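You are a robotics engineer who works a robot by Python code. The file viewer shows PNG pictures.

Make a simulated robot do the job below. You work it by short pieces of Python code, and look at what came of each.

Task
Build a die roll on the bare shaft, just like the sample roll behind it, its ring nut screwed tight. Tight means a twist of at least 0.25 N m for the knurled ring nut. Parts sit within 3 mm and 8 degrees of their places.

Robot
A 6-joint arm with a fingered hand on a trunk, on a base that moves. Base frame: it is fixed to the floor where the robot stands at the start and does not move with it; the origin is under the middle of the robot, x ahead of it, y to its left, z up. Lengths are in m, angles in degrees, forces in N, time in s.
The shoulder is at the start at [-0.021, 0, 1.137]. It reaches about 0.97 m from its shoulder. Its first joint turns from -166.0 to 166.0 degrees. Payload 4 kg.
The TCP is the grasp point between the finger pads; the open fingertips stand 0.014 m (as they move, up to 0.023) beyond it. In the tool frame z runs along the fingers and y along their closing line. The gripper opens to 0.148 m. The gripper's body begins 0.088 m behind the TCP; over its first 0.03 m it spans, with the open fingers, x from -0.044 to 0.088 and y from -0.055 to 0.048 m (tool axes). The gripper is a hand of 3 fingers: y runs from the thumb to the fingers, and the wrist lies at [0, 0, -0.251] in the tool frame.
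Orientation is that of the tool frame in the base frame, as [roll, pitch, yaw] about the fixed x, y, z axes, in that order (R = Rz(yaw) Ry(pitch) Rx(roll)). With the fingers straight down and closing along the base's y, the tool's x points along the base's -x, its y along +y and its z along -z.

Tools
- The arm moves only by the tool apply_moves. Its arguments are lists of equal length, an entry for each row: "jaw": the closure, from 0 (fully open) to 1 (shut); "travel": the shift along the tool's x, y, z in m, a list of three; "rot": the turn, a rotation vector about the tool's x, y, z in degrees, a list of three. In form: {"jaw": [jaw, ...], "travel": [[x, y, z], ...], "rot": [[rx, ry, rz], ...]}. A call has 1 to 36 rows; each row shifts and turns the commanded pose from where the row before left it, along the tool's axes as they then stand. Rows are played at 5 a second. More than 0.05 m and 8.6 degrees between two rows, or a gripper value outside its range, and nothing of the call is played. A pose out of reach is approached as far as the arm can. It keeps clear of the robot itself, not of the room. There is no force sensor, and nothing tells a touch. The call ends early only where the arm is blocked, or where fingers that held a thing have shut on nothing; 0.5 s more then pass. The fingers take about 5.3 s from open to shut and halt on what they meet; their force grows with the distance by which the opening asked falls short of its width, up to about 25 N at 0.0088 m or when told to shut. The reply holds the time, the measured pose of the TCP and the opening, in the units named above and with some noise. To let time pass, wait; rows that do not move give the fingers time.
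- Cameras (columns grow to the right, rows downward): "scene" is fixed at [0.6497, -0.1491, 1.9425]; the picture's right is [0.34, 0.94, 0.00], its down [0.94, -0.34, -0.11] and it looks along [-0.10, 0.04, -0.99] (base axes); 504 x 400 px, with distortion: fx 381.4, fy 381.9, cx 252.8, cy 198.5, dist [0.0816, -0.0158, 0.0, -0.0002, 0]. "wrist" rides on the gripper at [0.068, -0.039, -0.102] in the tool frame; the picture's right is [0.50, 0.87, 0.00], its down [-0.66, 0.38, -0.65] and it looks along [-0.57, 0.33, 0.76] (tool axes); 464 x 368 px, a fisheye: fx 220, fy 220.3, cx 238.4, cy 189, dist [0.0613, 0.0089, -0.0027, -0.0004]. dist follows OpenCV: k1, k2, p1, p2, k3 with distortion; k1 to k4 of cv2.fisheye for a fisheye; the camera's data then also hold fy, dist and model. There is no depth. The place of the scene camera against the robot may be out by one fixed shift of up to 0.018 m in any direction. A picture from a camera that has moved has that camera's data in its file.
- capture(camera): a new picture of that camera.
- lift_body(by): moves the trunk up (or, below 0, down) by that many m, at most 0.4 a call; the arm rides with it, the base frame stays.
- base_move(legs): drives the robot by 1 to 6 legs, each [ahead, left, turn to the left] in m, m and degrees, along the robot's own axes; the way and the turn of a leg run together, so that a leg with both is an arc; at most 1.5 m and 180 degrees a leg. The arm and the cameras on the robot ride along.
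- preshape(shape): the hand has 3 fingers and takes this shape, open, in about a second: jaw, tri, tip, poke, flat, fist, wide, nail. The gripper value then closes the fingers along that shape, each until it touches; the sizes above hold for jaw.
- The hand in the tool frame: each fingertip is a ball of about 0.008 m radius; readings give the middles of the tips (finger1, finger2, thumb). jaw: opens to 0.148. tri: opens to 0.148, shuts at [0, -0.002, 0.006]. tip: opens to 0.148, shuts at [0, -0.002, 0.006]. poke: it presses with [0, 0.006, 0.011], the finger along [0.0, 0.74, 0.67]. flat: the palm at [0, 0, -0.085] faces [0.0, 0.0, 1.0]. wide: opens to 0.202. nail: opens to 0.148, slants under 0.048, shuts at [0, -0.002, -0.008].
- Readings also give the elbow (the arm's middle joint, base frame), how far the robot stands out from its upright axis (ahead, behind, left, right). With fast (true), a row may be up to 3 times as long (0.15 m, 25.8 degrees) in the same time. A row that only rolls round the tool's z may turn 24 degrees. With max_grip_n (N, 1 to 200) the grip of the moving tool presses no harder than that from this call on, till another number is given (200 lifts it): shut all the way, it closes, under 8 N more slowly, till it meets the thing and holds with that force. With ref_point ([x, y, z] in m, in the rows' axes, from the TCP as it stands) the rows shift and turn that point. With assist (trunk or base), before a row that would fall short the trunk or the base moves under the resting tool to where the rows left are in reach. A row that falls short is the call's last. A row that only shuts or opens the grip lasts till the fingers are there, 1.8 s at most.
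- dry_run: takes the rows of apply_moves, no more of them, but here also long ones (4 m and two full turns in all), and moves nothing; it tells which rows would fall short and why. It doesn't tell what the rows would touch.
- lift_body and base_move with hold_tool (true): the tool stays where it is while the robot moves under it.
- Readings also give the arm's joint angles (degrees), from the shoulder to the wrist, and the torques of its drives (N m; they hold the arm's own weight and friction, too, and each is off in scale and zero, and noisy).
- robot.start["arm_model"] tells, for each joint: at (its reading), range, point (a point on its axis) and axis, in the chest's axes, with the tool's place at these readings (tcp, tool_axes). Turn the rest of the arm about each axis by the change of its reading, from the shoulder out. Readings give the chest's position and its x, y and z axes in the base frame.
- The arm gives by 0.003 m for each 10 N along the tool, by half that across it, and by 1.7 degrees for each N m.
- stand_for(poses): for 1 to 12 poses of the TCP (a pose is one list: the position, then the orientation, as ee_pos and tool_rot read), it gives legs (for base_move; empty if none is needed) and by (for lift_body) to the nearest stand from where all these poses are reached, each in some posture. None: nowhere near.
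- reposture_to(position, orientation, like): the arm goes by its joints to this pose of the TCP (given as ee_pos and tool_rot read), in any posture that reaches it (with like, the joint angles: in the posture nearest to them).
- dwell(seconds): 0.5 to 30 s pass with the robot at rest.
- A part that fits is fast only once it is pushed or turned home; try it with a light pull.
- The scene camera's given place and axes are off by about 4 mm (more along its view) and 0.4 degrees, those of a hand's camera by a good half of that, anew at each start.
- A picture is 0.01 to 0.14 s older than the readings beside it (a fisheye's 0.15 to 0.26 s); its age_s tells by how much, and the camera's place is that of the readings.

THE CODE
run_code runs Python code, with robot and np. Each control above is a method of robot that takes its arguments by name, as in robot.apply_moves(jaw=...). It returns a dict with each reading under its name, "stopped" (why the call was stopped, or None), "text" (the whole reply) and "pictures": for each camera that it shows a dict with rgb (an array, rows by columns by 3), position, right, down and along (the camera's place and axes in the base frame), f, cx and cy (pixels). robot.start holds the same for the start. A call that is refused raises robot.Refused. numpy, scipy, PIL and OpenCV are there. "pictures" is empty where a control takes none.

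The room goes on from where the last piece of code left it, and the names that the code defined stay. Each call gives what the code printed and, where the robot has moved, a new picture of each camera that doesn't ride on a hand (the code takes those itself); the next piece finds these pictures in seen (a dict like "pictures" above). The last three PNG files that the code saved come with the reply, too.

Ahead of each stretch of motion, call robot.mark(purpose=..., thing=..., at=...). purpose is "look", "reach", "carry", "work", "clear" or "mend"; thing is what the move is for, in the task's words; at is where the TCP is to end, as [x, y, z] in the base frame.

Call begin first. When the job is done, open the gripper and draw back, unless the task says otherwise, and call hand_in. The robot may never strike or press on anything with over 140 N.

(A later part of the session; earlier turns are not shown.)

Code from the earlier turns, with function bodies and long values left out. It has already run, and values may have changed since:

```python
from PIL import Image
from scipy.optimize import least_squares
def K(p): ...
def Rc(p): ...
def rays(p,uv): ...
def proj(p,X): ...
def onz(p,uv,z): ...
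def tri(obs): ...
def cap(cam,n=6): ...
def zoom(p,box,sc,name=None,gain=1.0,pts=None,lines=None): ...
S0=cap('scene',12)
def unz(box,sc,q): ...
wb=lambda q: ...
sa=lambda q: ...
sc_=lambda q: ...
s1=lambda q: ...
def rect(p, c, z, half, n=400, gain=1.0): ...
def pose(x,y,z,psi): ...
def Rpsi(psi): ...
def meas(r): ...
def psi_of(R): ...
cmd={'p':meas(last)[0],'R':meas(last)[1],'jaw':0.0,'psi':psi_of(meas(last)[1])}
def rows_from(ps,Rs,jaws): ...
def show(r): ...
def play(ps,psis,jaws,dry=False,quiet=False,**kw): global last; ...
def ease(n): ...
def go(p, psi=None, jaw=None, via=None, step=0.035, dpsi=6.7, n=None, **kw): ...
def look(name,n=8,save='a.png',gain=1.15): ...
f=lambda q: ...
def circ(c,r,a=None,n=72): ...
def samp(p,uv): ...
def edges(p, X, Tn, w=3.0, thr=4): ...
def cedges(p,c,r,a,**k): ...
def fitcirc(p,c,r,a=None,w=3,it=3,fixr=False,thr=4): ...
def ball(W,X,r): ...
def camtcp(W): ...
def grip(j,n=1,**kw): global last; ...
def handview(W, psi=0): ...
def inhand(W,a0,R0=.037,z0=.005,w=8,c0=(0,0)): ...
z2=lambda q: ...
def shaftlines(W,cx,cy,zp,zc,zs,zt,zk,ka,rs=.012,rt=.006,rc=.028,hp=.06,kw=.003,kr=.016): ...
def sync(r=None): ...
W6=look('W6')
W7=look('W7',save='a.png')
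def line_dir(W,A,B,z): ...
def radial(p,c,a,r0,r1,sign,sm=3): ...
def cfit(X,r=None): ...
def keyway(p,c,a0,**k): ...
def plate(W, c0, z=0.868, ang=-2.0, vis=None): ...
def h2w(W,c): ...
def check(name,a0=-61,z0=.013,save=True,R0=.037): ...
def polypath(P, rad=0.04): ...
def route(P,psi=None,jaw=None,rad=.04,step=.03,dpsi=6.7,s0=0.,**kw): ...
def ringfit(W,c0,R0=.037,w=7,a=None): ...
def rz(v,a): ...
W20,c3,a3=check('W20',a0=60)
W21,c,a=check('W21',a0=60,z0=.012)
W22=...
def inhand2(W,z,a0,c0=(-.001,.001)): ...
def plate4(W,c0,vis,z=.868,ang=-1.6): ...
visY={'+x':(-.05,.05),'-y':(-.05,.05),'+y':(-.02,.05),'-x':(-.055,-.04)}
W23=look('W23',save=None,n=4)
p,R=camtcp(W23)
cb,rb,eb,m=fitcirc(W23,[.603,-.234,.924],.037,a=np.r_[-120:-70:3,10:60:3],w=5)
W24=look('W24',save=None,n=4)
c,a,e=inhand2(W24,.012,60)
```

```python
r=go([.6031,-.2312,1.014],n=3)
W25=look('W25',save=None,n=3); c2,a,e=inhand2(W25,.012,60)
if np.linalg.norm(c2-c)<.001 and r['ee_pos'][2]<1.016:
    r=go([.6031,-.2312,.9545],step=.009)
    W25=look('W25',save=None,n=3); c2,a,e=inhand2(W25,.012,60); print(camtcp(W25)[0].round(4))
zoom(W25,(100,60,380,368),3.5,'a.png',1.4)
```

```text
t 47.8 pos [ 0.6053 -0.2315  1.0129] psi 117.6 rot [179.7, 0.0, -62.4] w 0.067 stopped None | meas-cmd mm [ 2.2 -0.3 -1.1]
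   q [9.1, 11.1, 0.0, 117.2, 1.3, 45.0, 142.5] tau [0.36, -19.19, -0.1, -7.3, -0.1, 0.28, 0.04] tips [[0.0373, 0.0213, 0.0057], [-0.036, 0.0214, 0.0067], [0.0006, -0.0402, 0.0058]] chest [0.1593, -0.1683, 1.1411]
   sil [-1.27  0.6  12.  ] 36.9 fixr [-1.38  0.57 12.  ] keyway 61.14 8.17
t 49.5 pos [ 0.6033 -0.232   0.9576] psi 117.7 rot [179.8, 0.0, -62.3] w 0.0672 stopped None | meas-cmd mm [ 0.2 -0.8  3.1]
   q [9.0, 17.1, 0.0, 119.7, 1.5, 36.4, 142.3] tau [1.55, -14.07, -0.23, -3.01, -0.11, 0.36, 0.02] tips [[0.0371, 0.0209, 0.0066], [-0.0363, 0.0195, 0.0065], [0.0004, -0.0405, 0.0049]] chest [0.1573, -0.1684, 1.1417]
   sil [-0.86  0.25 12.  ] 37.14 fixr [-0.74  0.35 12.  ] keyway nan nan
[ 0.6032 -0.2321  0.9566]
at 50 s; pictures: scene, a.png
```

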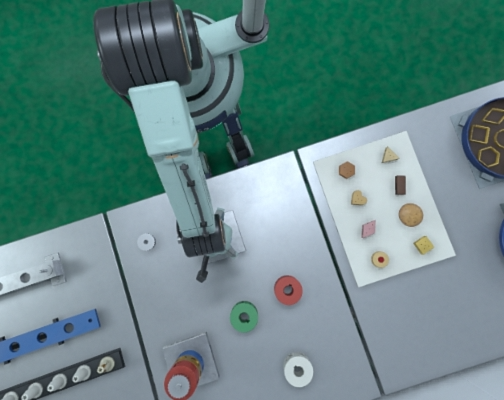

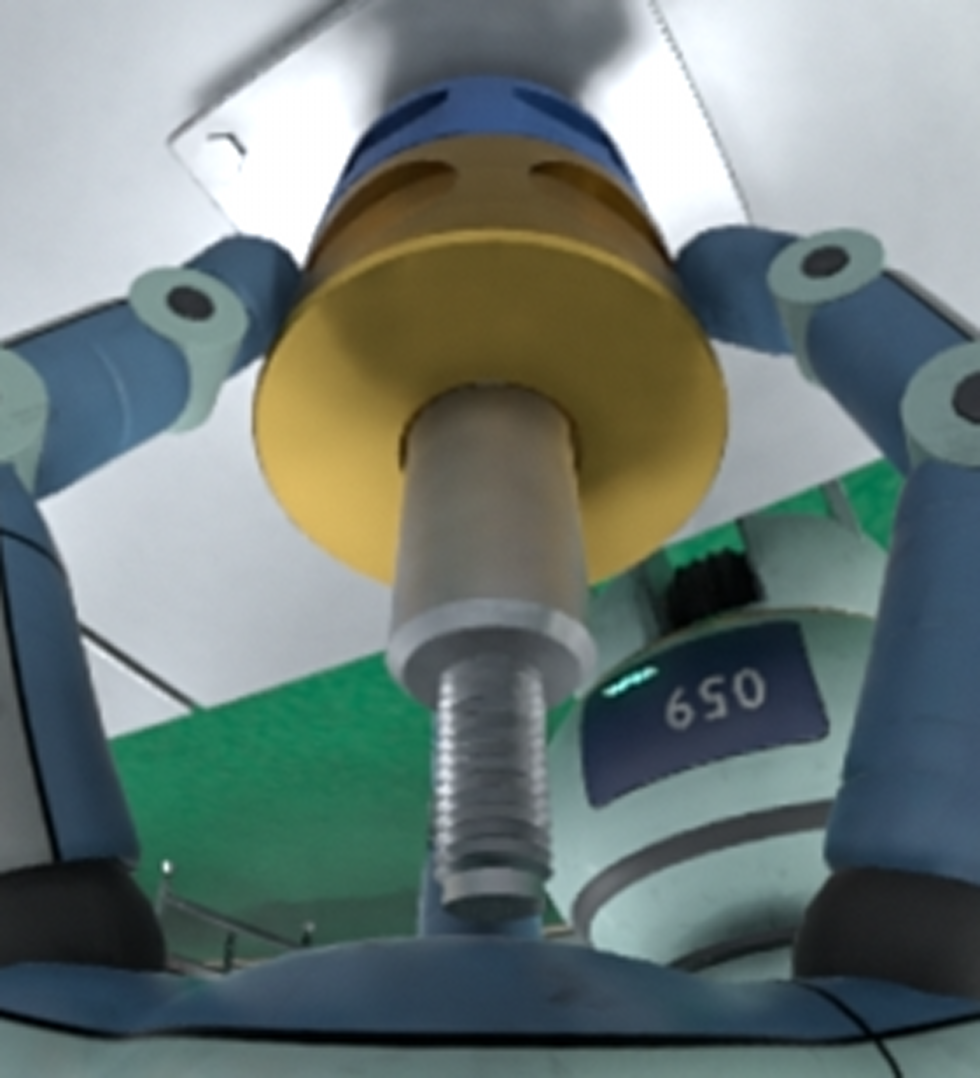

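```python
cr,m=ringfit(W22,onz(W22,f((181,79)),.894)[0],w=4); kr=keyway(W22,cr,140); print(cr,m,kr[:2])
cr2,r2,_,m=fitcirc(W22,onz(W22,f((181,79)),.894)[0],.037,w=4); print(cr2,r2)
assert abs(kr[0]-140)<12
robot.mark(purpose='clear',thing='yellow die ring',at=[.6031,-.2312,.9545])
r=grip(0.36)
robot.mark(purpose='reach',thing='red die ring',at=[float(cr2[0]),float(cr2[1]),0.935])
r=route([[.6031,-.2312,1.07],[cr2[0],cr2[1],1.06],[cr2[0],cr2[1],.935]],psi=kr[0]+60-360,jaw=.28,rad=[.04,.1],s0=.1,max_grip_n=14)
W26=look('W26')
p,R=camtcp(W26); print(p.round(4))
cr,m=ringfit(W26,cr2); kr=keyway(W26,cr,kr[0]); print(cr,m,kr[:2])
```

```text
[ 0.80297568 -0.10541909  0.88874805] 0.00014369162577342748 (np.float64(140.1580262289188), np.float64(0.00848274233997589))
[ 0.80052533 -0.10855732  0.894     ] 0.03630990691582384
t 50.7 pos [ 0.6042 -0.2312  0.9541] psi 117.5 rot [179.7, 0.0, -62.5] w 0.0938 stopped None | meas-cmd mm [ 1.1  0.  -0.4]
   q [8.9, 17.5, 0.0, 119.9, 1.5, 36.0, 142.5] tau [-0.33, -15.54, 0.17, -4.67, 0.13, -0.03, 0.05] tips [[0.0483, 0.0278, 0.0065], [-0.048, 0.0278, 0.0063], [0.0002, -0.0564, 0.0054]] chest [0.1572, -0.1687, 1.1416]
t 54.2 pos [ 0.7985 -0.1102  0.9339] psi -159.7 rot [-179.9, 0.1, 20.3] w 0.1049 stopped None | meas-cmd mm [-2.  -1.6 -1.1]
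   q [-5.5, 42.8, 0.0, 75.1, -0.7, 55.3, 75.6] tau [-0.48, -23.89, -0.04, -6.12, 0.15, -0.09, 0.06] tips [[0.0522, 0.0302, 0.0058], [-0.0529, 0.0301, 0.0054], [-0.0003, -0.0614, 0.0065]] chest [0.1573, -0.1687, 1.1416]
[ 0.7995 -0.1079  0.9326]
[ 0.80168628 -0.10160158  0.8920541 ] 9.460675114562195e-05 (np.float64(142.22212125559832), np.float64(0.008145750353745653))
at 54 s; pictures: scene, a.png
```

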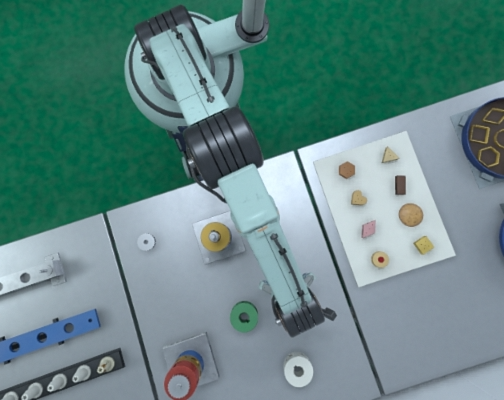

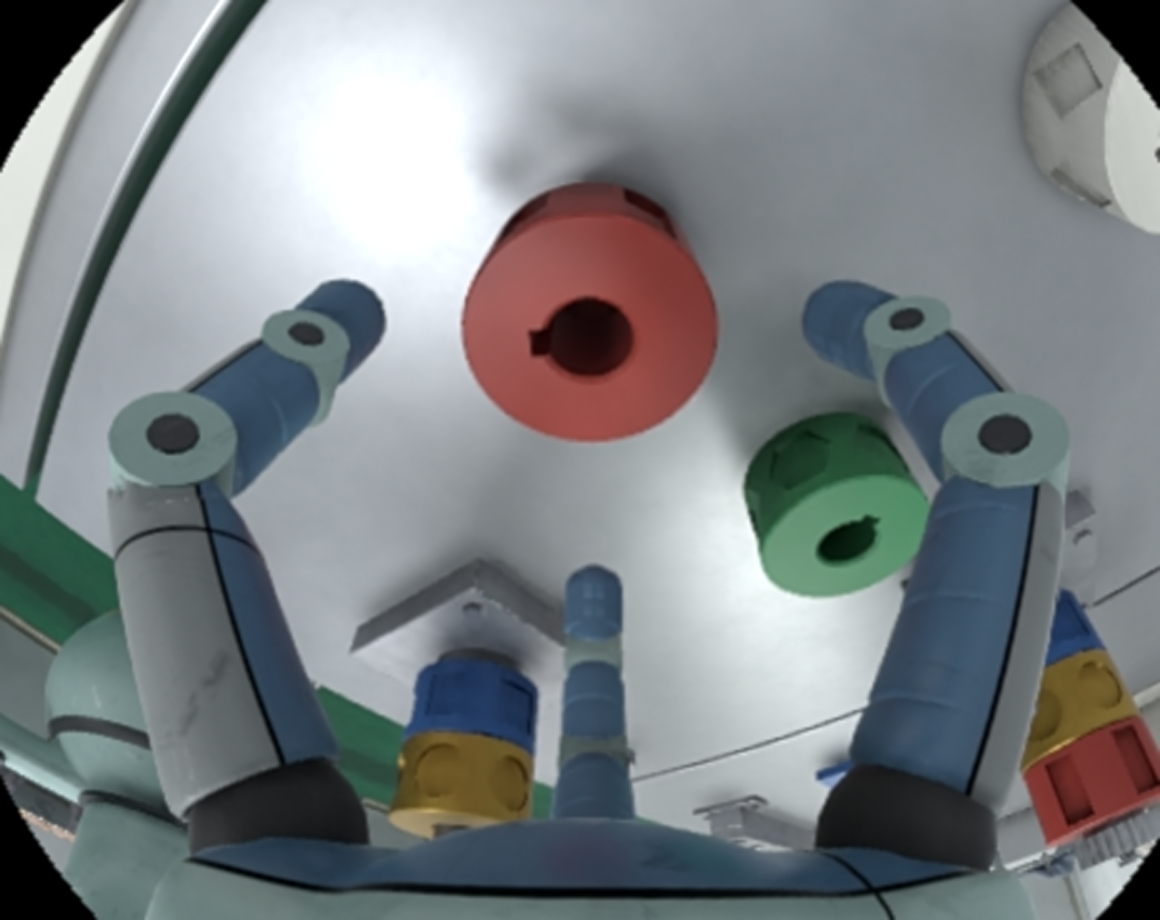

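```python
pg=kr[0]+60-360
tgt=cmd['p']+(cr-camtcp(W26)[0])-rz([-.0009,.0009,.0133],pg); print(tgt,pg)
robot.mark(purpose='reach',thing='red die ring',at=[float(v) for v in tgt])
r=go(tgt,psi=pg,jaw=.37,via=[tgt+[0,0,.025]],step=.018)
W27,c,a=check('W27',a0=-60)
if np.linalg.norm(c-[-.0009,.0009,.0133])<.003:
    r=grip(1.0,max_grip_n=14)
    W28,c,a=check('W28',a0=-60)
    robot.mark(purpose='carry',thing='red die ring',at=[0.6015,-0.2329,0.997])
    r=go(cmd['p']+[0,0,.02],n=3)
    W29,c2,a2=check('W29',a0=-60)
```

```text
[ 0.80150611 -0.10178203  0.88115921] -157.77787874440168
t 55.4 pos [ 0.7995 -0.1023  0.8791] psi -157.8 rot [-179.8, 0.3, 22.2] w 0.084 stopped None | meas-cmd mm [-2.  -0.5 -2.1]
   q [-6.1, 48.1, 0.0, 74.8, -0.8, 50.6, 74.6] tau [-0.93, -25.01, -0.33, -5.42, 0.17, -0.14, 0.01] tips [[0.0415, 0.0238, 0.0056], [-0.041, 0.0244, 0.0061], [0.0001, -0.0511, 0.0061]] chest [0.1572, -0.1687, 1.1416]
in hand (psi=0 axes) mm [-0.8   0.93 15.33] res 0.1 tilt [ 0.14 -0.38] hole [-1.13  0.62 15.33] 12.53 keyway -60.84 8.16
   camtcp [ 0.7992 -0.103   0.8783] [-179.95    0.27   22.02] ring top [ 0.8003 -0.1036  0.8936]
t 57.2 pos [ 0.7995 -0.1025  0.8791] psi -157.8 rot [-179.8, 0.3, 22.2] w 0.0669 stopped None | meas-cmd mm [-2.  -0.7 -2.1]
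   q [-6.0, 48.0, 0.0, 74.9, -0.8, 50.5, 74.6] tau [-1.37, -24.82, -0.19, -5.77, 0.08, 0.0, 0.1] tips [[0.0368, 0.0214, 0.0059], [-0.0373, 0.0215, 0.0061], [0.0, -0.0401, 0.0063]] chest [0.1572, -0.1687, 1.1416]
in hand (psi=0 axes) mm [-0.03  0.55 15.46] res 0.1 tilt [-0.   -0.24] hole [-0.38  0.26 15.46] 12.53 keyway -60.68 8.45
   camtcp [ 0.7992 -0.1031  0.8783] [-179.97    0.23   22.02] ring top [ 0.7995 -0.1036  0.8938]
t 58.3 pos [ 0.798  -0.1029  0.8999] psi -157.8 rot [-179.8, 0.3, 22.2] w 0.0669 stopped None | meas-cmd mm [-3.5 -1.1 -1.3]
   q [-6.0, 46.1, 0.0, 75.0, -0.8, 52.4, 74.5] tau [-1.11, -25.37, 0.09, -6.16, 0.18, 0.06, 0.02] tips [[0.0368, 0.0214, 0.0059], [-0.0373, 0.0215, 0.0061], [0.0, -0.0401, 0.0063]] chest [0.1574, -0.1687, 1.1416]
in hand (psi=0 axes) mm [-0.09  0.63 15.46] res 0.09 tilt [-0.04 -0.17] hole [-0.44  0.33 15.46] 12.55 keyway -60.68 8.45
   camtcp [ 0.8008 -0.1036  0.8986] [-179.86    0.18   22.03] ring top [ 0.8012 -0.1042  0.9141]
at 58 s; pictures: scene, a.png
```

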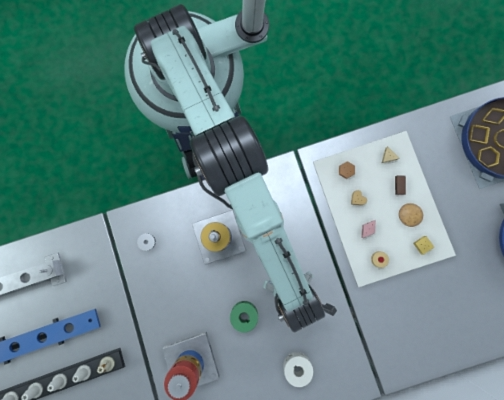

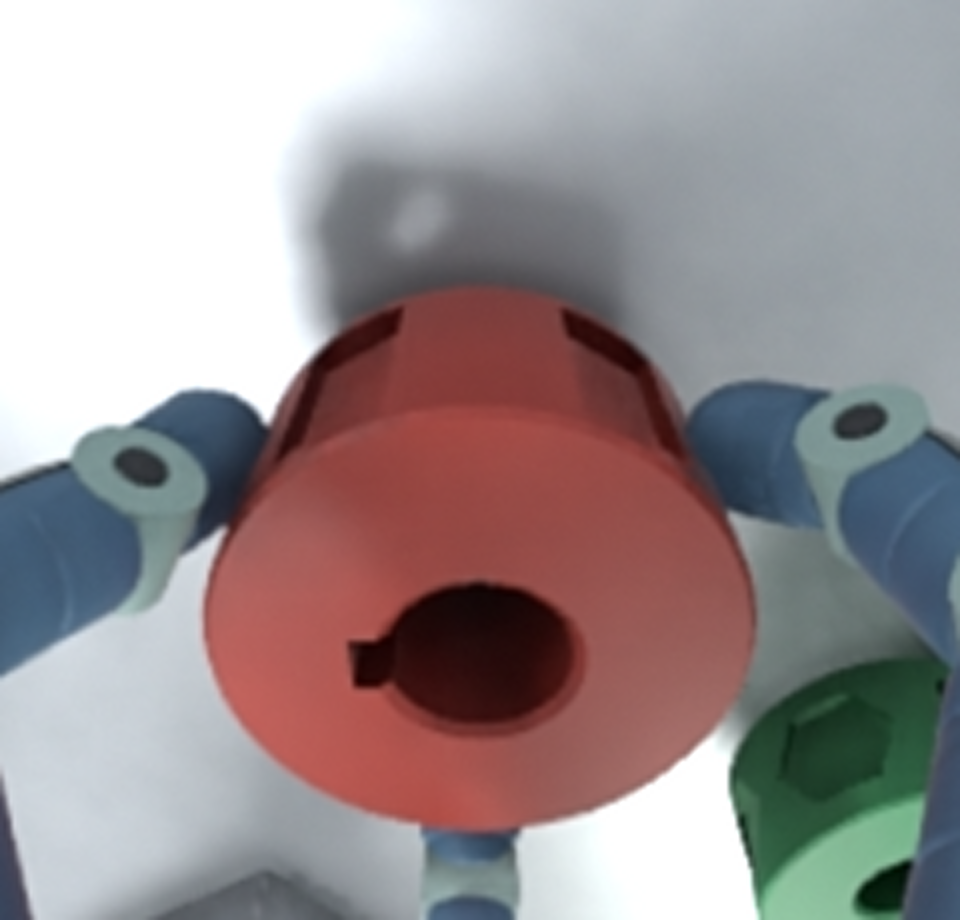

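```python
r=route([[.795,-.106,1.082],[.6025,-.2326,1.082],[.6025,-.2326,1.039]],psi=-120.8,rad=[.13,.014],step=.018)
W30,c,a=check('W30',a0=-60,z0=.0155)
print('plate',plate4(W30,(.603,-.234),{'-x':(0,.052),'+x':(0,.052),'+y':(-.052,.052)}).round(4))
print(cfit(radial(W30,[.6032,-.234,1.0345],np.r_[200:341:6],.002,.009,-1),.0051))
```

```text
t 63.2 pos [ 0.6018 -0.2334  1.0391] psi -120.9 rot [-179.7, 0.0, 59.1] w 0.0669 stopped None | meas-cmd mm [-0.7 -0.8  0.1]
   q [9.5, 8.6, 0.0, 115.7, 1.6, 49.2, 20.4] tau [0.32, -14.9, -0.23, -5.91, 0.14, -0.04, 0.0] tips [[0.0368, 0.0214, 0.0059], [-0.0366, 0.022, 0.0061], [0.0, -0.0401, 0.0063]] chest [0.1575, -0.1688, 1.1416]
in hand (psi=0 axes) mm [-0.04  0.87 15.36] res 0.06 tilt [-0.27 -0.13] hole [-0.41  0.62 15.36] 12.57 keyway -60.75 8.49
   camtcp [ 0.6026 -0.2336  1.0379] [-1.7981e+02  1.0000e-01  5.9250e+01] ring top [ 0.6035 -0.234   1.0533]
plate [ 0.604  -0.2342 -1.206   0.0592]
(array([ 0.60349426, -0.23377436,  0.00394631]), np.float64(9.586373889054192e-05))
at 63 s; pictures: scene, a.png
```

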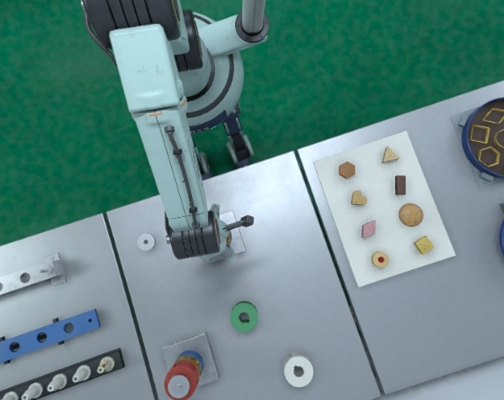

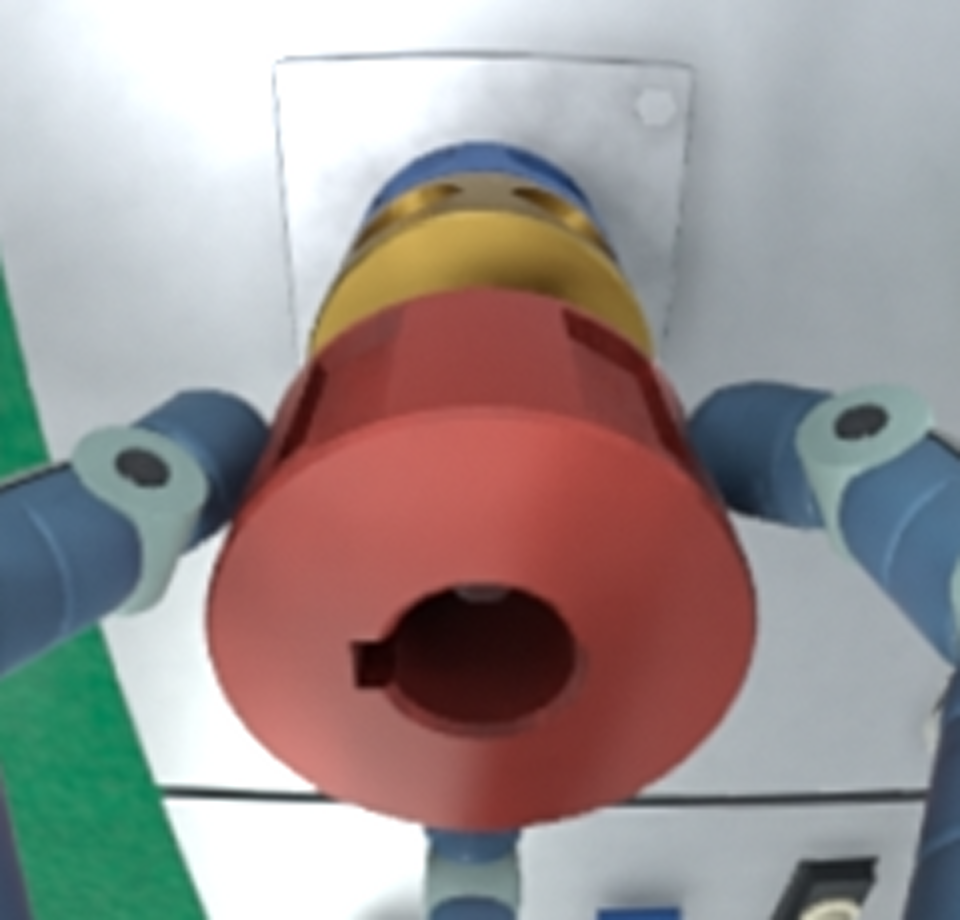

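```python
r=go([.6027,-.2326,1.016],psi=-120.6,n=6)
W31,c2,a=check('W31',a0=-60,z0=.0155)
if abs(c2[2]-c[2])<.001 and r['ee_pos'][2]<1.018:
    r=go([.6027,-.2326,.9945],n=4)
    W32,c2,a=check('W32',a0=-60,z0=.0155)
```

```text
t 64.8 pos [ 0.6028 -0.2338  1.0156] psi -120.9 rot [-179.7, 0.0, 59.1] w 0.0669 stopped None | meas-cmd mm [ 0.1 -1.2 -0.4]
   q [9.5, 10.8, 0.0, 117.2, 1.8, 45.5, 20.3] tau [-0.24, -14.64, -0.08, -5.78, -0.1, -0.09, 0.06] tips [[0.0368, 0.0214, 0.0059], [-0.0366, 0.022, 0.0061], [0.0, -0.0401, 0.0063]] chest [0.1573, -0.1686, 1.1416]
in hand (psi=0 axes) mm [-0.19  0.87 15.37] res 0.07 tilt [-0.16 -0.06] hole [-0.57  0.55 15.37] 12.57 keyway -60.34 8.43
   camtcp [ 0.6024 -0.2344  1.0149] [-1.7973e+02  1.0000e-02  5.9100e+01] ring top [ 0.6033 -0.2347  1.0303]
t 65.8 pos [ 0.6012 -0.2332  0.9957] psi -120.9 rot [-179.8, 0.0, 59.1] w 0.067 stopped None | meas-cmd mm [-1.5 -0.6  1.2]
   q [9.3, 12.8, 0.0, 118.3, 1.8, 42.3, 20.3] tau [-0.14, -11.46, -0.02, -3.23, -0.04, 0.2, 0.03] tips [[0.0368, 0.0214, 0.0059], [-0.0366, 0.0214, 0.006], [0.0, -0.0401, 0.0063]] chest [0.1566, -0.168, 1.1403]
in hand (psi=0 axes) mm [-0.22  0.92 15.43] res 0.07 tilt [-0.22 -0.26] hole [ 0.59  0.88 15.43] 12.53 keyway -60.41 8.46
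   camtcp [ 0.6011 -0.2335  0.9958] [-1.7983e+02 -3.0000e-02  5.9210e+01] ring top [ 0.6021 -0.2338  1.0112]
at 66 s; pictures: scene, a.png
```

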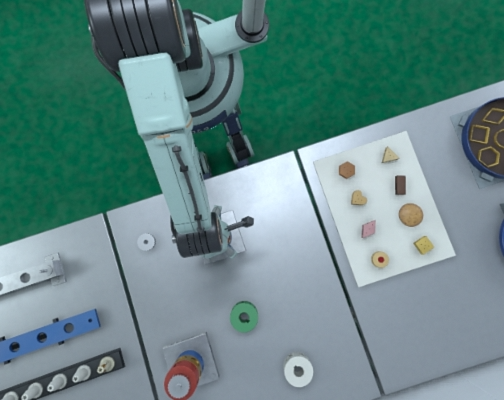

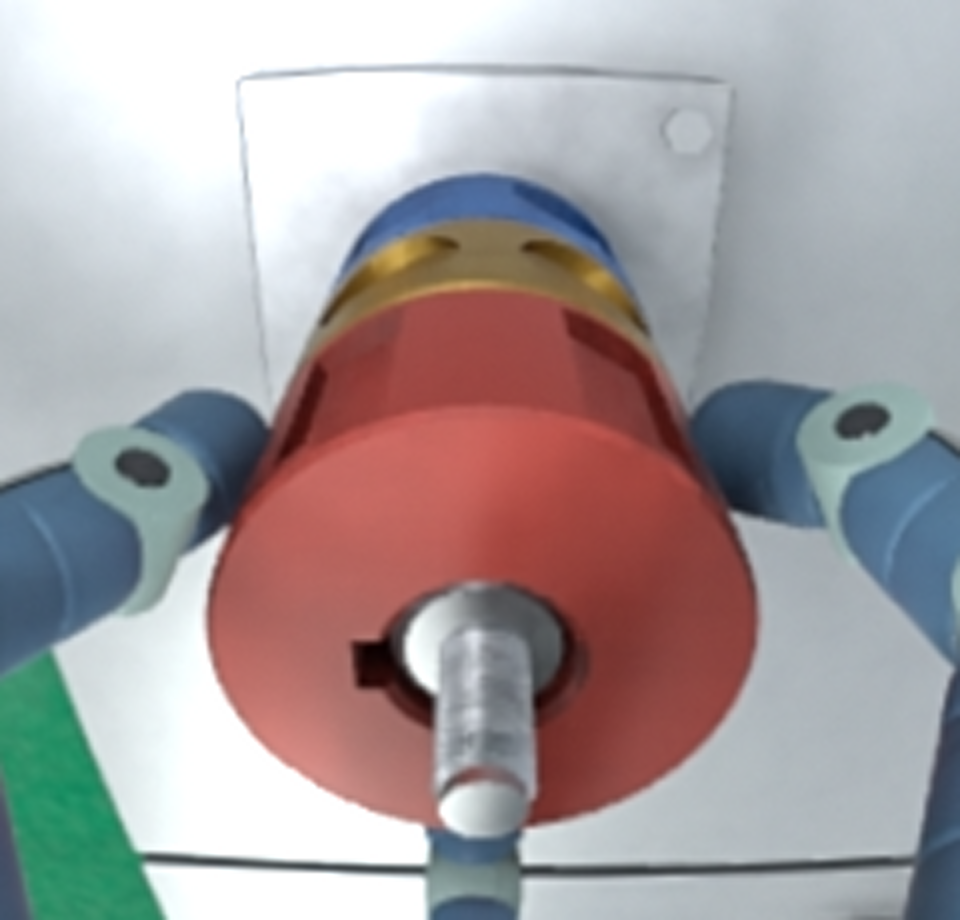

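```python
X,e=tri([(W6,f((355,170))),(W7,f((154,260))),(W22,f((943,151)))]); print(X,e)
for z in(.870,.874):
    print(z,[onz(W,f(uv),z)[0].round(4) for W,uv in[(W6,(355,170)),(W7,(154,260)),(W22,(943,151))]])
robot.mark(purpose='clear',thing='red die ring',at=[.6027,-.2326,.9945])
r=grip(0.40)
N0=X.copy()
robot.mark(purpose='reach',thing='knurled ring nut',at=[float(N0[0]),float(N0[1]),0.912])
r=route([[.6027,-.2326,1.07],[N0[0],N0[1],1.06],[N0[0],N0[1],.912]],psi=-25,jaw=.45,rad=[.03,.1],s0=.05,max_grip_n=12)
W33=look('W33')
p,R=camtcp(W33); print(p.round(4))
```

```text
[ 0.54588564 -0.42673097  0.86946859] [array([-0.5, -0.1]), array([-0.4,  0.7]), array([-0.6, -0.3])]
0.87 [array([ 0.5466, -0.4263,  0.87  ]), array([ 0.5463, -0.4256,  0.87  ]), array([ 0.5454, -0.4273,  0.87  ])]
0.874 [array([ 0.5475, -0.4247,  0.874 ]), array([ 0.5482, -0.4222,  0.874 ]), array([ 0.547 , -0.4253,  0.874 ])]
t 66.9 pos [ 0.602  -0.2315  0.9932] psi -120.8 rot [-179.6, 0.0, 59.2] w 0.0886 stopped None | meas-cmd mm [-0.7  1.1 -1.3]
   q [9.3, 13.0, 0.0, 118.5, 1.8, 41.9, 20.3] tau [-0.33, -14.97, -0.05, -5.17, 0.08, 0.01, 0.04] tips [[0.0462, 0.0266, 0.0067], [-0.046, 0.0273, 0.0064], [-0.0005, -0.0514, 0.0061]] chest [0.1571, -0.1681, 1.1401]
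t 70.6 pos [ 0.5449 -0.4274  0.9095] psi -25.1 rot [-180.0, 0.2, 154.9] w 0.0813 stopped None | meas-cmd mm [-1.  -0.7 -2.5]
   q [36.4, 26.2, 0.0, 116.9, 7.9, 31.5, -107.8] tau [0.81, -17.8, 0.2, -3.99, 0.06, -0.15, 0.06] tips [[0.0416, 0.0243, 0.0061], [-0.0429, 0.0233, 0.0063], [0.0, -0.0485, 0.0058]] chest [0.1569, -0.168, 1.1402]
[ 0.5443 -0.4266  0.9093]
at 71 s; pictures: scene, a.png
```

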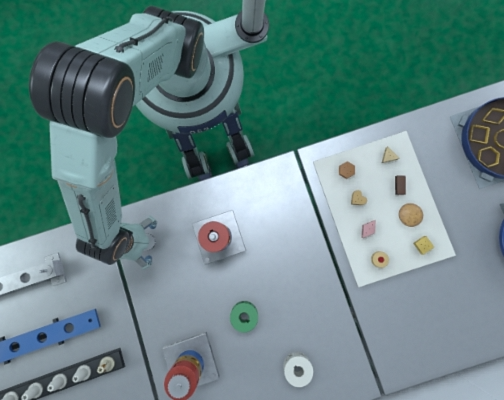

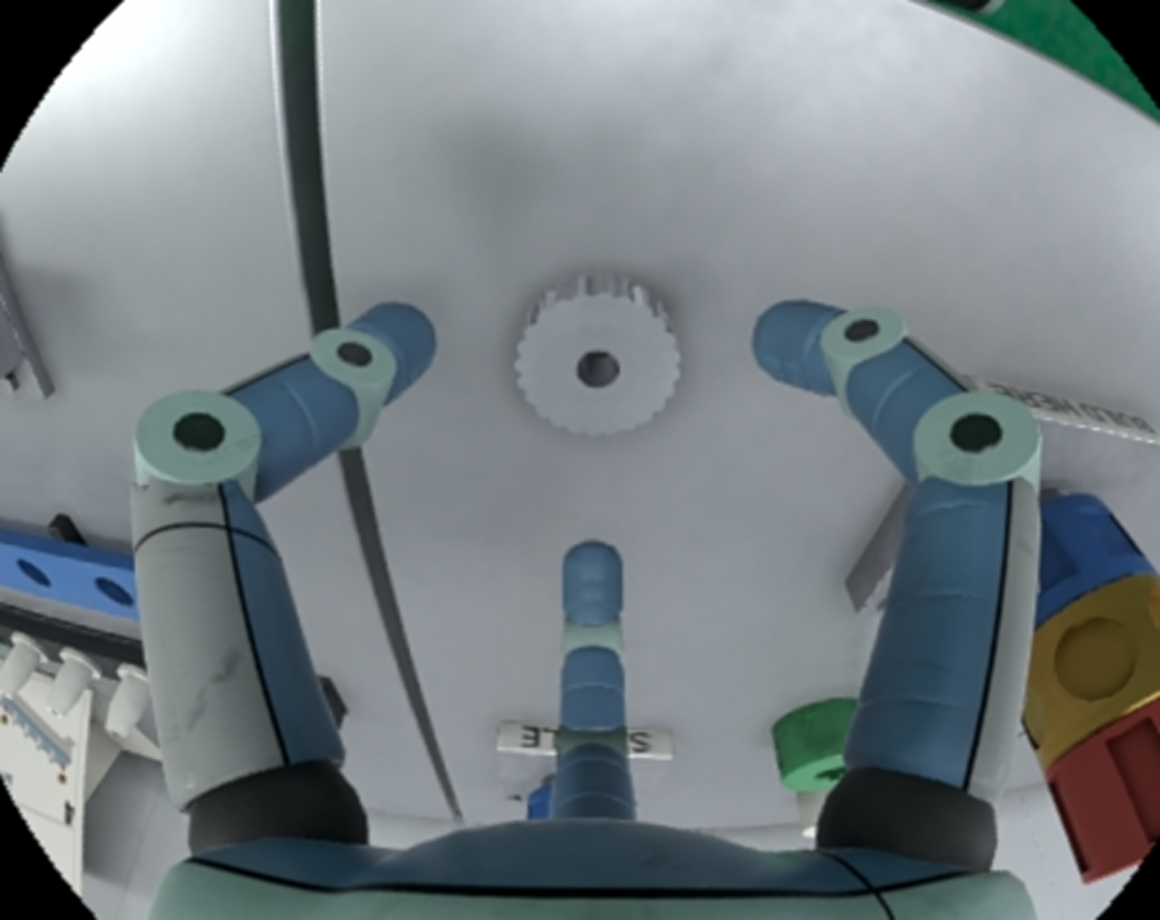

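```python
for z in(.868,.871,.874):
    out=[]
    for W,uv in[(W6,f((355,170))),(W7,f((154,260))),(W33,f((598,369)))]:
        ch,rh,e,m=fitcirc(W,onz(W,uv,z)[0],.006,w=2); co,ro,e,m=fitcirc(W,ch,.0238,w=2); out.append((ch[:2].round(4).tolist(),round(rh*1e3,2),round(ro*1e3,2)))
    print(z,out)
ch,rh,e,m=fitcirc(W7,onz(W7,f((154,260)),.871)[0],.006,w=2)
A=zoom(W7,(25,50,115,145),8,None,1.0,lines=[proj(W7,circ(ch-[0,0,h],.0245)) for h in(0,.018)])
cn,rh,e,m=fitcirc(W33,onz(W33,f((598,369)),.871)[0],.006,w=2)
B=zoom(W33,(195,95,285,190),8,None,1.2,lines=[proj(W33,circ(cn-[0,0,h],.0245)) for h in(0,.018)])
Image.fromarray(np.hstack([A,B])).save('a.png')
print('nut hole on scene',onz(S0,s1((161,369)),.871))
zoom(W25,(205,220,275,335),9,'b.png',1.3)
```

```text
0.868 [([0.5464, -0.4271], np.float64(5.95), np.float64(23.66)), ([0.5453, -0.4278], np.float64(6.16), np.float64(24.0)), ([0.5487, -0.4261], np.float64(6.33), np.float64(24.31))]
0.871 [([0.5471, -0.4259], np.float64(5.88), np.float64(23.36)), ([0.5468, -0.4252], np.float64(6.0), np.float64(23.34)), ([0.5469, -0.4262], np.float64(6.2), np.float64(23.8))]
0.874 [([0.5477, -0.4247], np.float64(5.82), np.float64(23.1)), ([0.5483, -0.4226], np.float64(5.84), np.float64(22.75)), ([0.5452, -0.4264], np.float64(6.07), np.float64(23.3))]
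nut hole on scene [[ 0.55461719 -0.43127159  0.871     ]]
at 71 s; pictures: a.png, b.png
```

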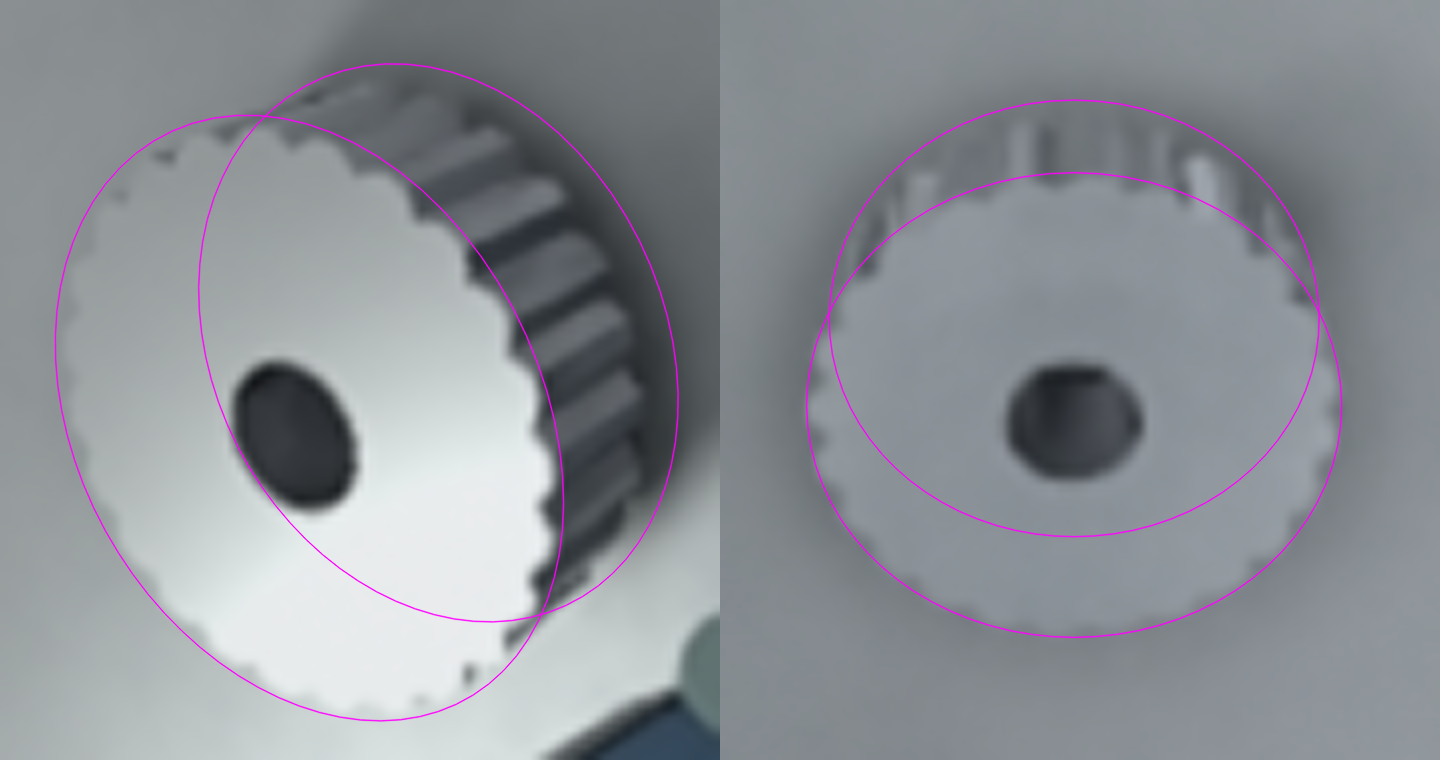

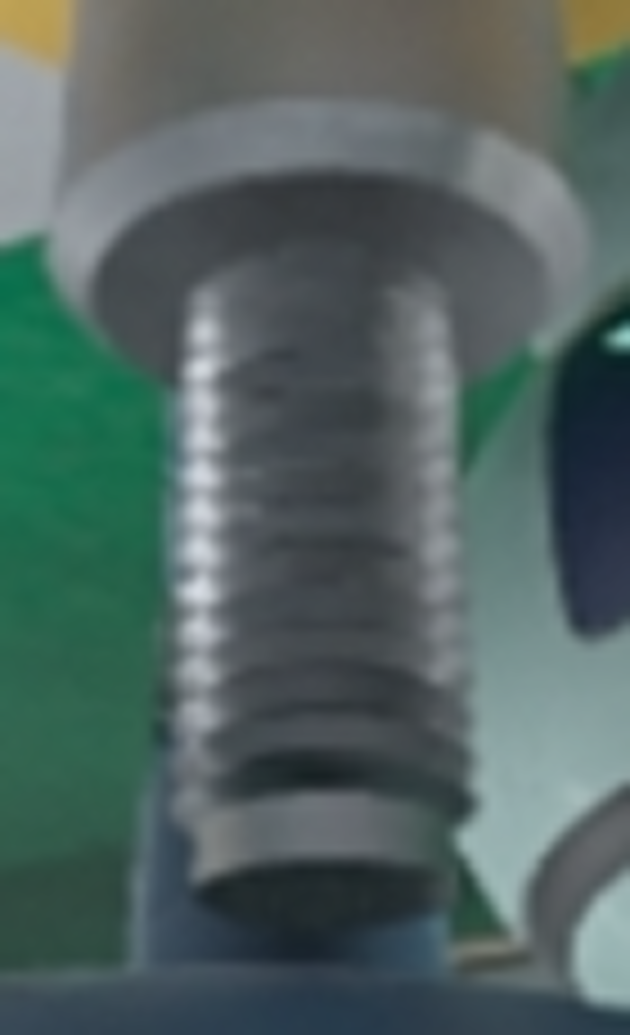

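```python
def nutfit(W,z0=.001,c0=(0,0),RN=.0234,verbose=True):
    V=handview(W)
    # hole gives the direction, the knurled rim the distance
    ch,rh,e,m=fitcirc(V,[c0[0],c0[1],z0],.006,w=5,it=4)
    co,ro,e2,m2=fitcirc(V,ch,RN,w=3,a=np.arange(0,360,2.),thr=2)
    k=RN/ro; c=V['position']+(ch-V['position'])*k
    if verbose: print('   nut in hand',(c*1e3).round(2),'hole r',round(rh*k*1e3,2),'rim-hole',((co-ch)*1e3).round(2),round(m2*1e3,2))
    return c,np.vstack([e,e2])
tgt=cmd['p']+[.0019,-.0006,-.039]
robot.mark(purpose='reach',thing='knurled ring nut',at=[float(v) for v in tgt])
r=go(tgt,jaw=.55,step=.012)
W34=look('W34',save=None); c,e=nutfit(W34); print(camtcp(W34)[0].round(4),h2w(W34,c).round(4))
zoom(W34,(120,80,360,260),5,'a.png',1.3,pts=e)
```

```text
t 71.8 pos [ 0.5466 -0.4278  0.8702] psi -25.1 rot [-180.0, 0.2, 154.9] w 0.0643 stopped None | meas-cmd mm [-1.2 -0.5 -2.8]
   q [36.0, 31.3, 0.0, 116.6, 9.1, 26.8, -108.7] tau [0.88, -18.75, -0.38, -3.75, 0.13, -0.11, 0.02] tips [[0.0357, 0.0196, 0.0068], [-0.0353, 0.0202, 0.0063], [0.0005, -0.041, 0.0053]] chest [0.157, -0.1681, 1.1402]
   nut in hand [-2.14  0.57  1.69] hole r 6.05 rim-hole [-0.07 -0.09  0.  ] 0.26
[ 0.5466 -0.4284  0.8705] [ 0.5449 -0.427   0.8722]
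at 72 s; pictures: scene, a.png
```

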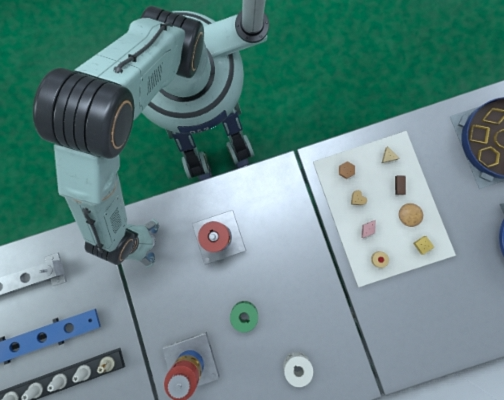

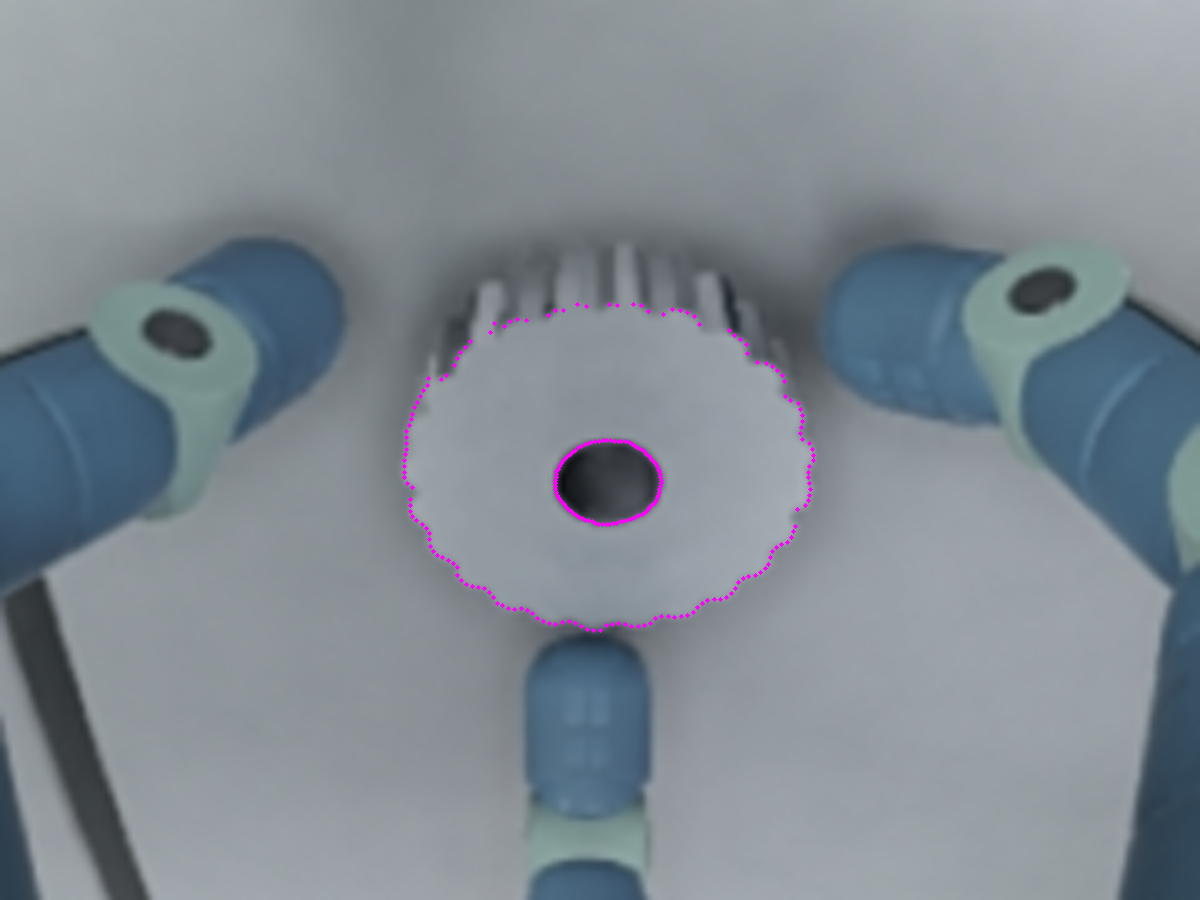

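```python
q=cmd['p']+[-.0015,.0008,-.0005]
r=play([q,q],[cmd['psi']]*2,[.58,1.0],max_grip_n=10)
W35=look('W35',save=None,n=4); c,e=nutfit(W35)
robot.mark(purpose='carry',thing='knurled ring nut',at=[.6035,-.233,1.05])
r=go(cmd['p']+[0,0,.015],n=3)
W36=look('W36',save=None,n=4); c2,e=nutfit(W36)
zoom(W36,(120,80,360,260),5,'a.png',1.3,pts=e)
```

```text
t 73.7 pos [ 0.5463 -0.4267  0.8716] psi -25.1 rot [-180.0, 0.2, 154.9] w 0.0419 stopped None | meas-cmd mm [ 0.  -0.2 -0.9]
   q [35.9, 31.2, 0.0, 116.8, 9.1, 26.6, -108.6] tau [1.15, -18.38, 0.22, -4.16, 0.12, -0.04, -0.04] tips [[0.026, 0.0142, 0.0056], [-0.0254, 0.0152, 0.0062], [0.0004, -0.0271, 0.0059]] chest [0.1571, -0.1681, 1.1401]
   nut in hand [0.38 0.93 0.29] hole r 6.09 rim-hole [ 0.33 -0.02  0.  ] 0.35
t 74.6 pos [ 0.5468 -0.4255  0.8864] psi -25.2 rot [-180.0, 0.2, 154.8] w 0.0418 stopped None | meas-cmd mm [ 0.5  1.  -1.1]
   q [35.9, 29.2, 0.0, 116.9, 8.5, 28.4, -108.0] tau [0.8, -18.1, -0.01, -4.65, 0.05, 0.03, 0.01] tips [[0.026, 0.0142, 0.0056], [-0.0254, 0.0152, 0.0062], [0.0004, -0.0271, 0.0059]] chest [0.1571, -0.168, 1.1402]
   nut in hand [0.39 1.13 0.13] hole r 6.17 rim-hole [0.37 0.02 0.  ] 0.35
at 75 s; pictures: scene, a.png
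```

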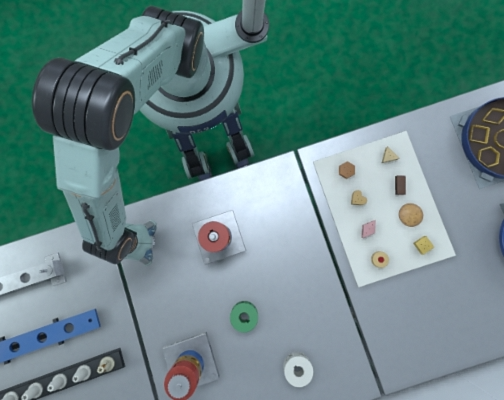

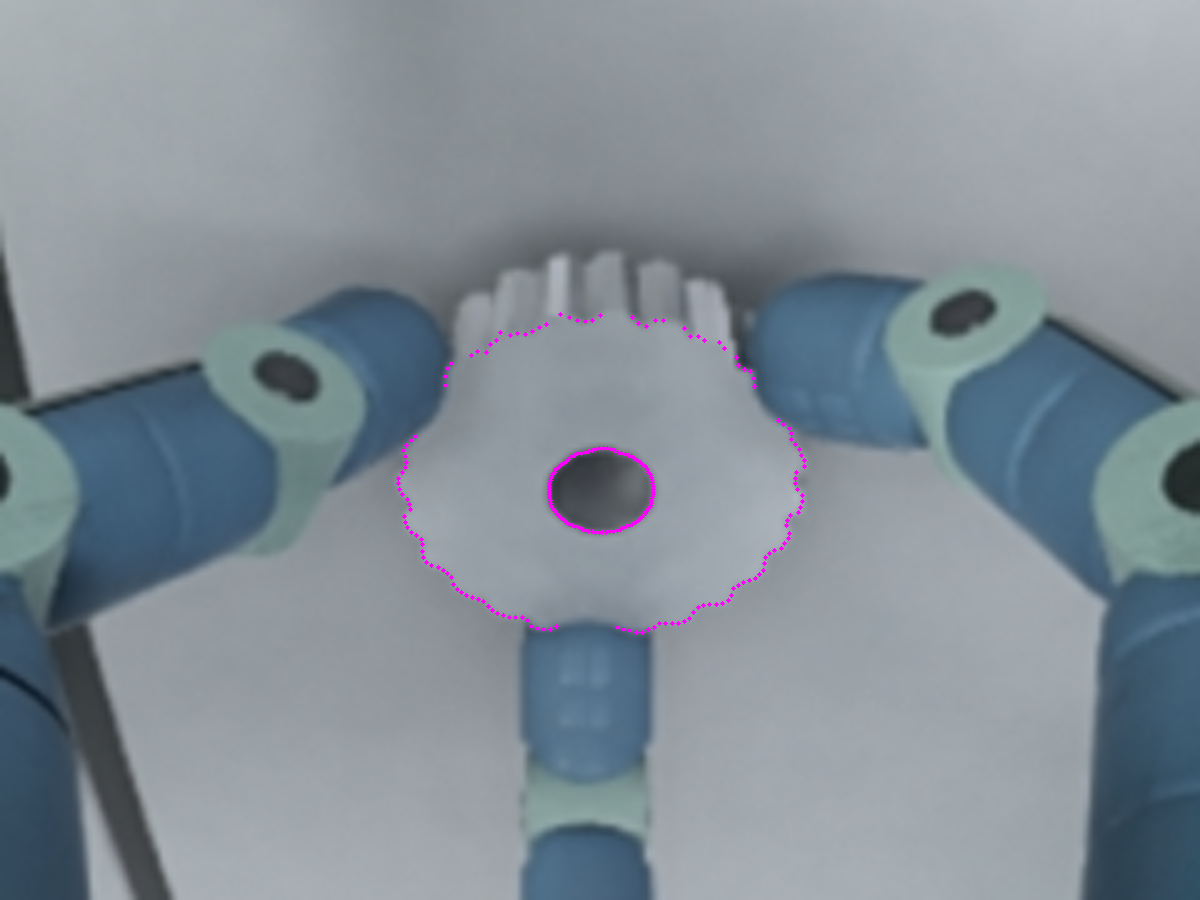

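```python
AN=np.r_[55:126:1.5,175:246:1.5,295:366:1.5]
def nutfit(W,z0=.001,c0=(0,0),RN=.0234,verbose=True):
    V=handview(W)
    co,ro,e2,m2=fitcirc(V,[c0[0],c0[1],z0],RN,w=5,a=AN,thr=2,it=4)
    ch,rh,e,m=fitcirc(V,co,.006,w=2.5,it=3)
    k=RN/ro; c=V['position']+(co-V['position'])*k
    d=rays(V,e2)
    def res(v):
        n=np.array([v[3],v[4],1.]); n/=np.linalg.norm(n); t=((v[:3]-V['position'])@n)/(d@n)
        return np.linalg.norm(V['position']+d*t[:,None]-v[:3],axis=1)-RN
    s=least_squares(res,np.r_[c,0,0],loss='soft_l1',f_scale=5e-4,x_scale=[1e-3]*3+[1e-2]*2)
    if verbose: print('   nut in hand',(c*1e3).round(2),'hole r',round(rh*k*1e3,2),'rim-hole',((co-ch)*1e3).round(2),round(m2*1e3,2),'tilt',np.degrees(s.x[3:]).round(1))
    return c,np.vstack([e,e2])
for W in(W34,W35,W36): c,e=nutfit(W)
tg=np.array([.6033,-.2330,0])-rz([c[0],c[1],0],66)
r=route([[.549,-.42,1.072],[tg[0],tg[1],1.072],[tg[0],tg[1],1.059]],psi=66,rad=[.12,.012],step=.02)
W37=look('W37',save=None,n=6); c,e=nutfit(W37)
p,R=camtcp(W37); print(p.round(4),R.as_euler('xyz',degrees=True).round(2),'nut',h2w(W37,c).round(4))
print('plate',plate4(W37,(.603,-.234),{'-x':(-.052,.03),'+x':(-.052,.03),'-y':(-.052,.052)}).round(4))
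cb,rb,eb,m=fitcirc(W37,[.603,-.234,1.011],.037,a=276+np.r_[-85:86:3],w=6); print('red',cb,rb,m)
zoom(W37,(130,25,350,230),5,'a.png',1.2,pts=np.vstack([e,eb]))
```

```text
nut in hand [-1.69  0.85  1.15] hole r 6.08 rim-hole [0.09 0.06 0.  ] 0.27 tilt [0.5 1. ]
   nut in hand [-0.16  0.83  1.12] hole r 6.04 rim-hole [0.01 0.23 0.  ] 0.37 tilt [-0.3  1.5]
   nut in hand [0.11 0.93 0.94] hole r 6.12 rim-hole [0.26 0.12 0.  ] 0.36 tilt [0.1 1.3]
t 78.6 pos [ 0.6039 -0.2336  1.0583] psi 65.9 rot [-180.0, -0.1, -114.1] w 0.0421 stopped None | meas-cmd mm [-0.2 -0.1 -0.7]
   q [9.5, 7.0, 0.0, 114.5, 1.3, 51.8, -166.0] tau [0.3, -14.68, -0.19, -6.31, 0.14, -0.07, 0.05] tips [[0.0251, 0.0151, 0.0062], [-0.0254, 0.0152, 0.0062], [0.0006, -0.0272, 0.0048]] chest [0.157, -0.1686, 1.1394]
   nut in hand [-0.51  0.71  1.59] hole r 5.98 rim-hole [-0.02  0.01  0.  ] 0.26 tilt [0.2 0.4]
[ 0.6016 -0.2331  1.0563] [-1.7999e+02 -2.0000e-02 -1.1407e+02] nut [ 0.6007 -0.2333  1.0579]
plate [ 0.6055 -0.2318 -0.7863  0.0589]
red [ 0.60432746 -0.23419479  1.011     ] 0.036021516677490775 9.004839387631927e-05
at 79 s; pictures: scene, a.png
```

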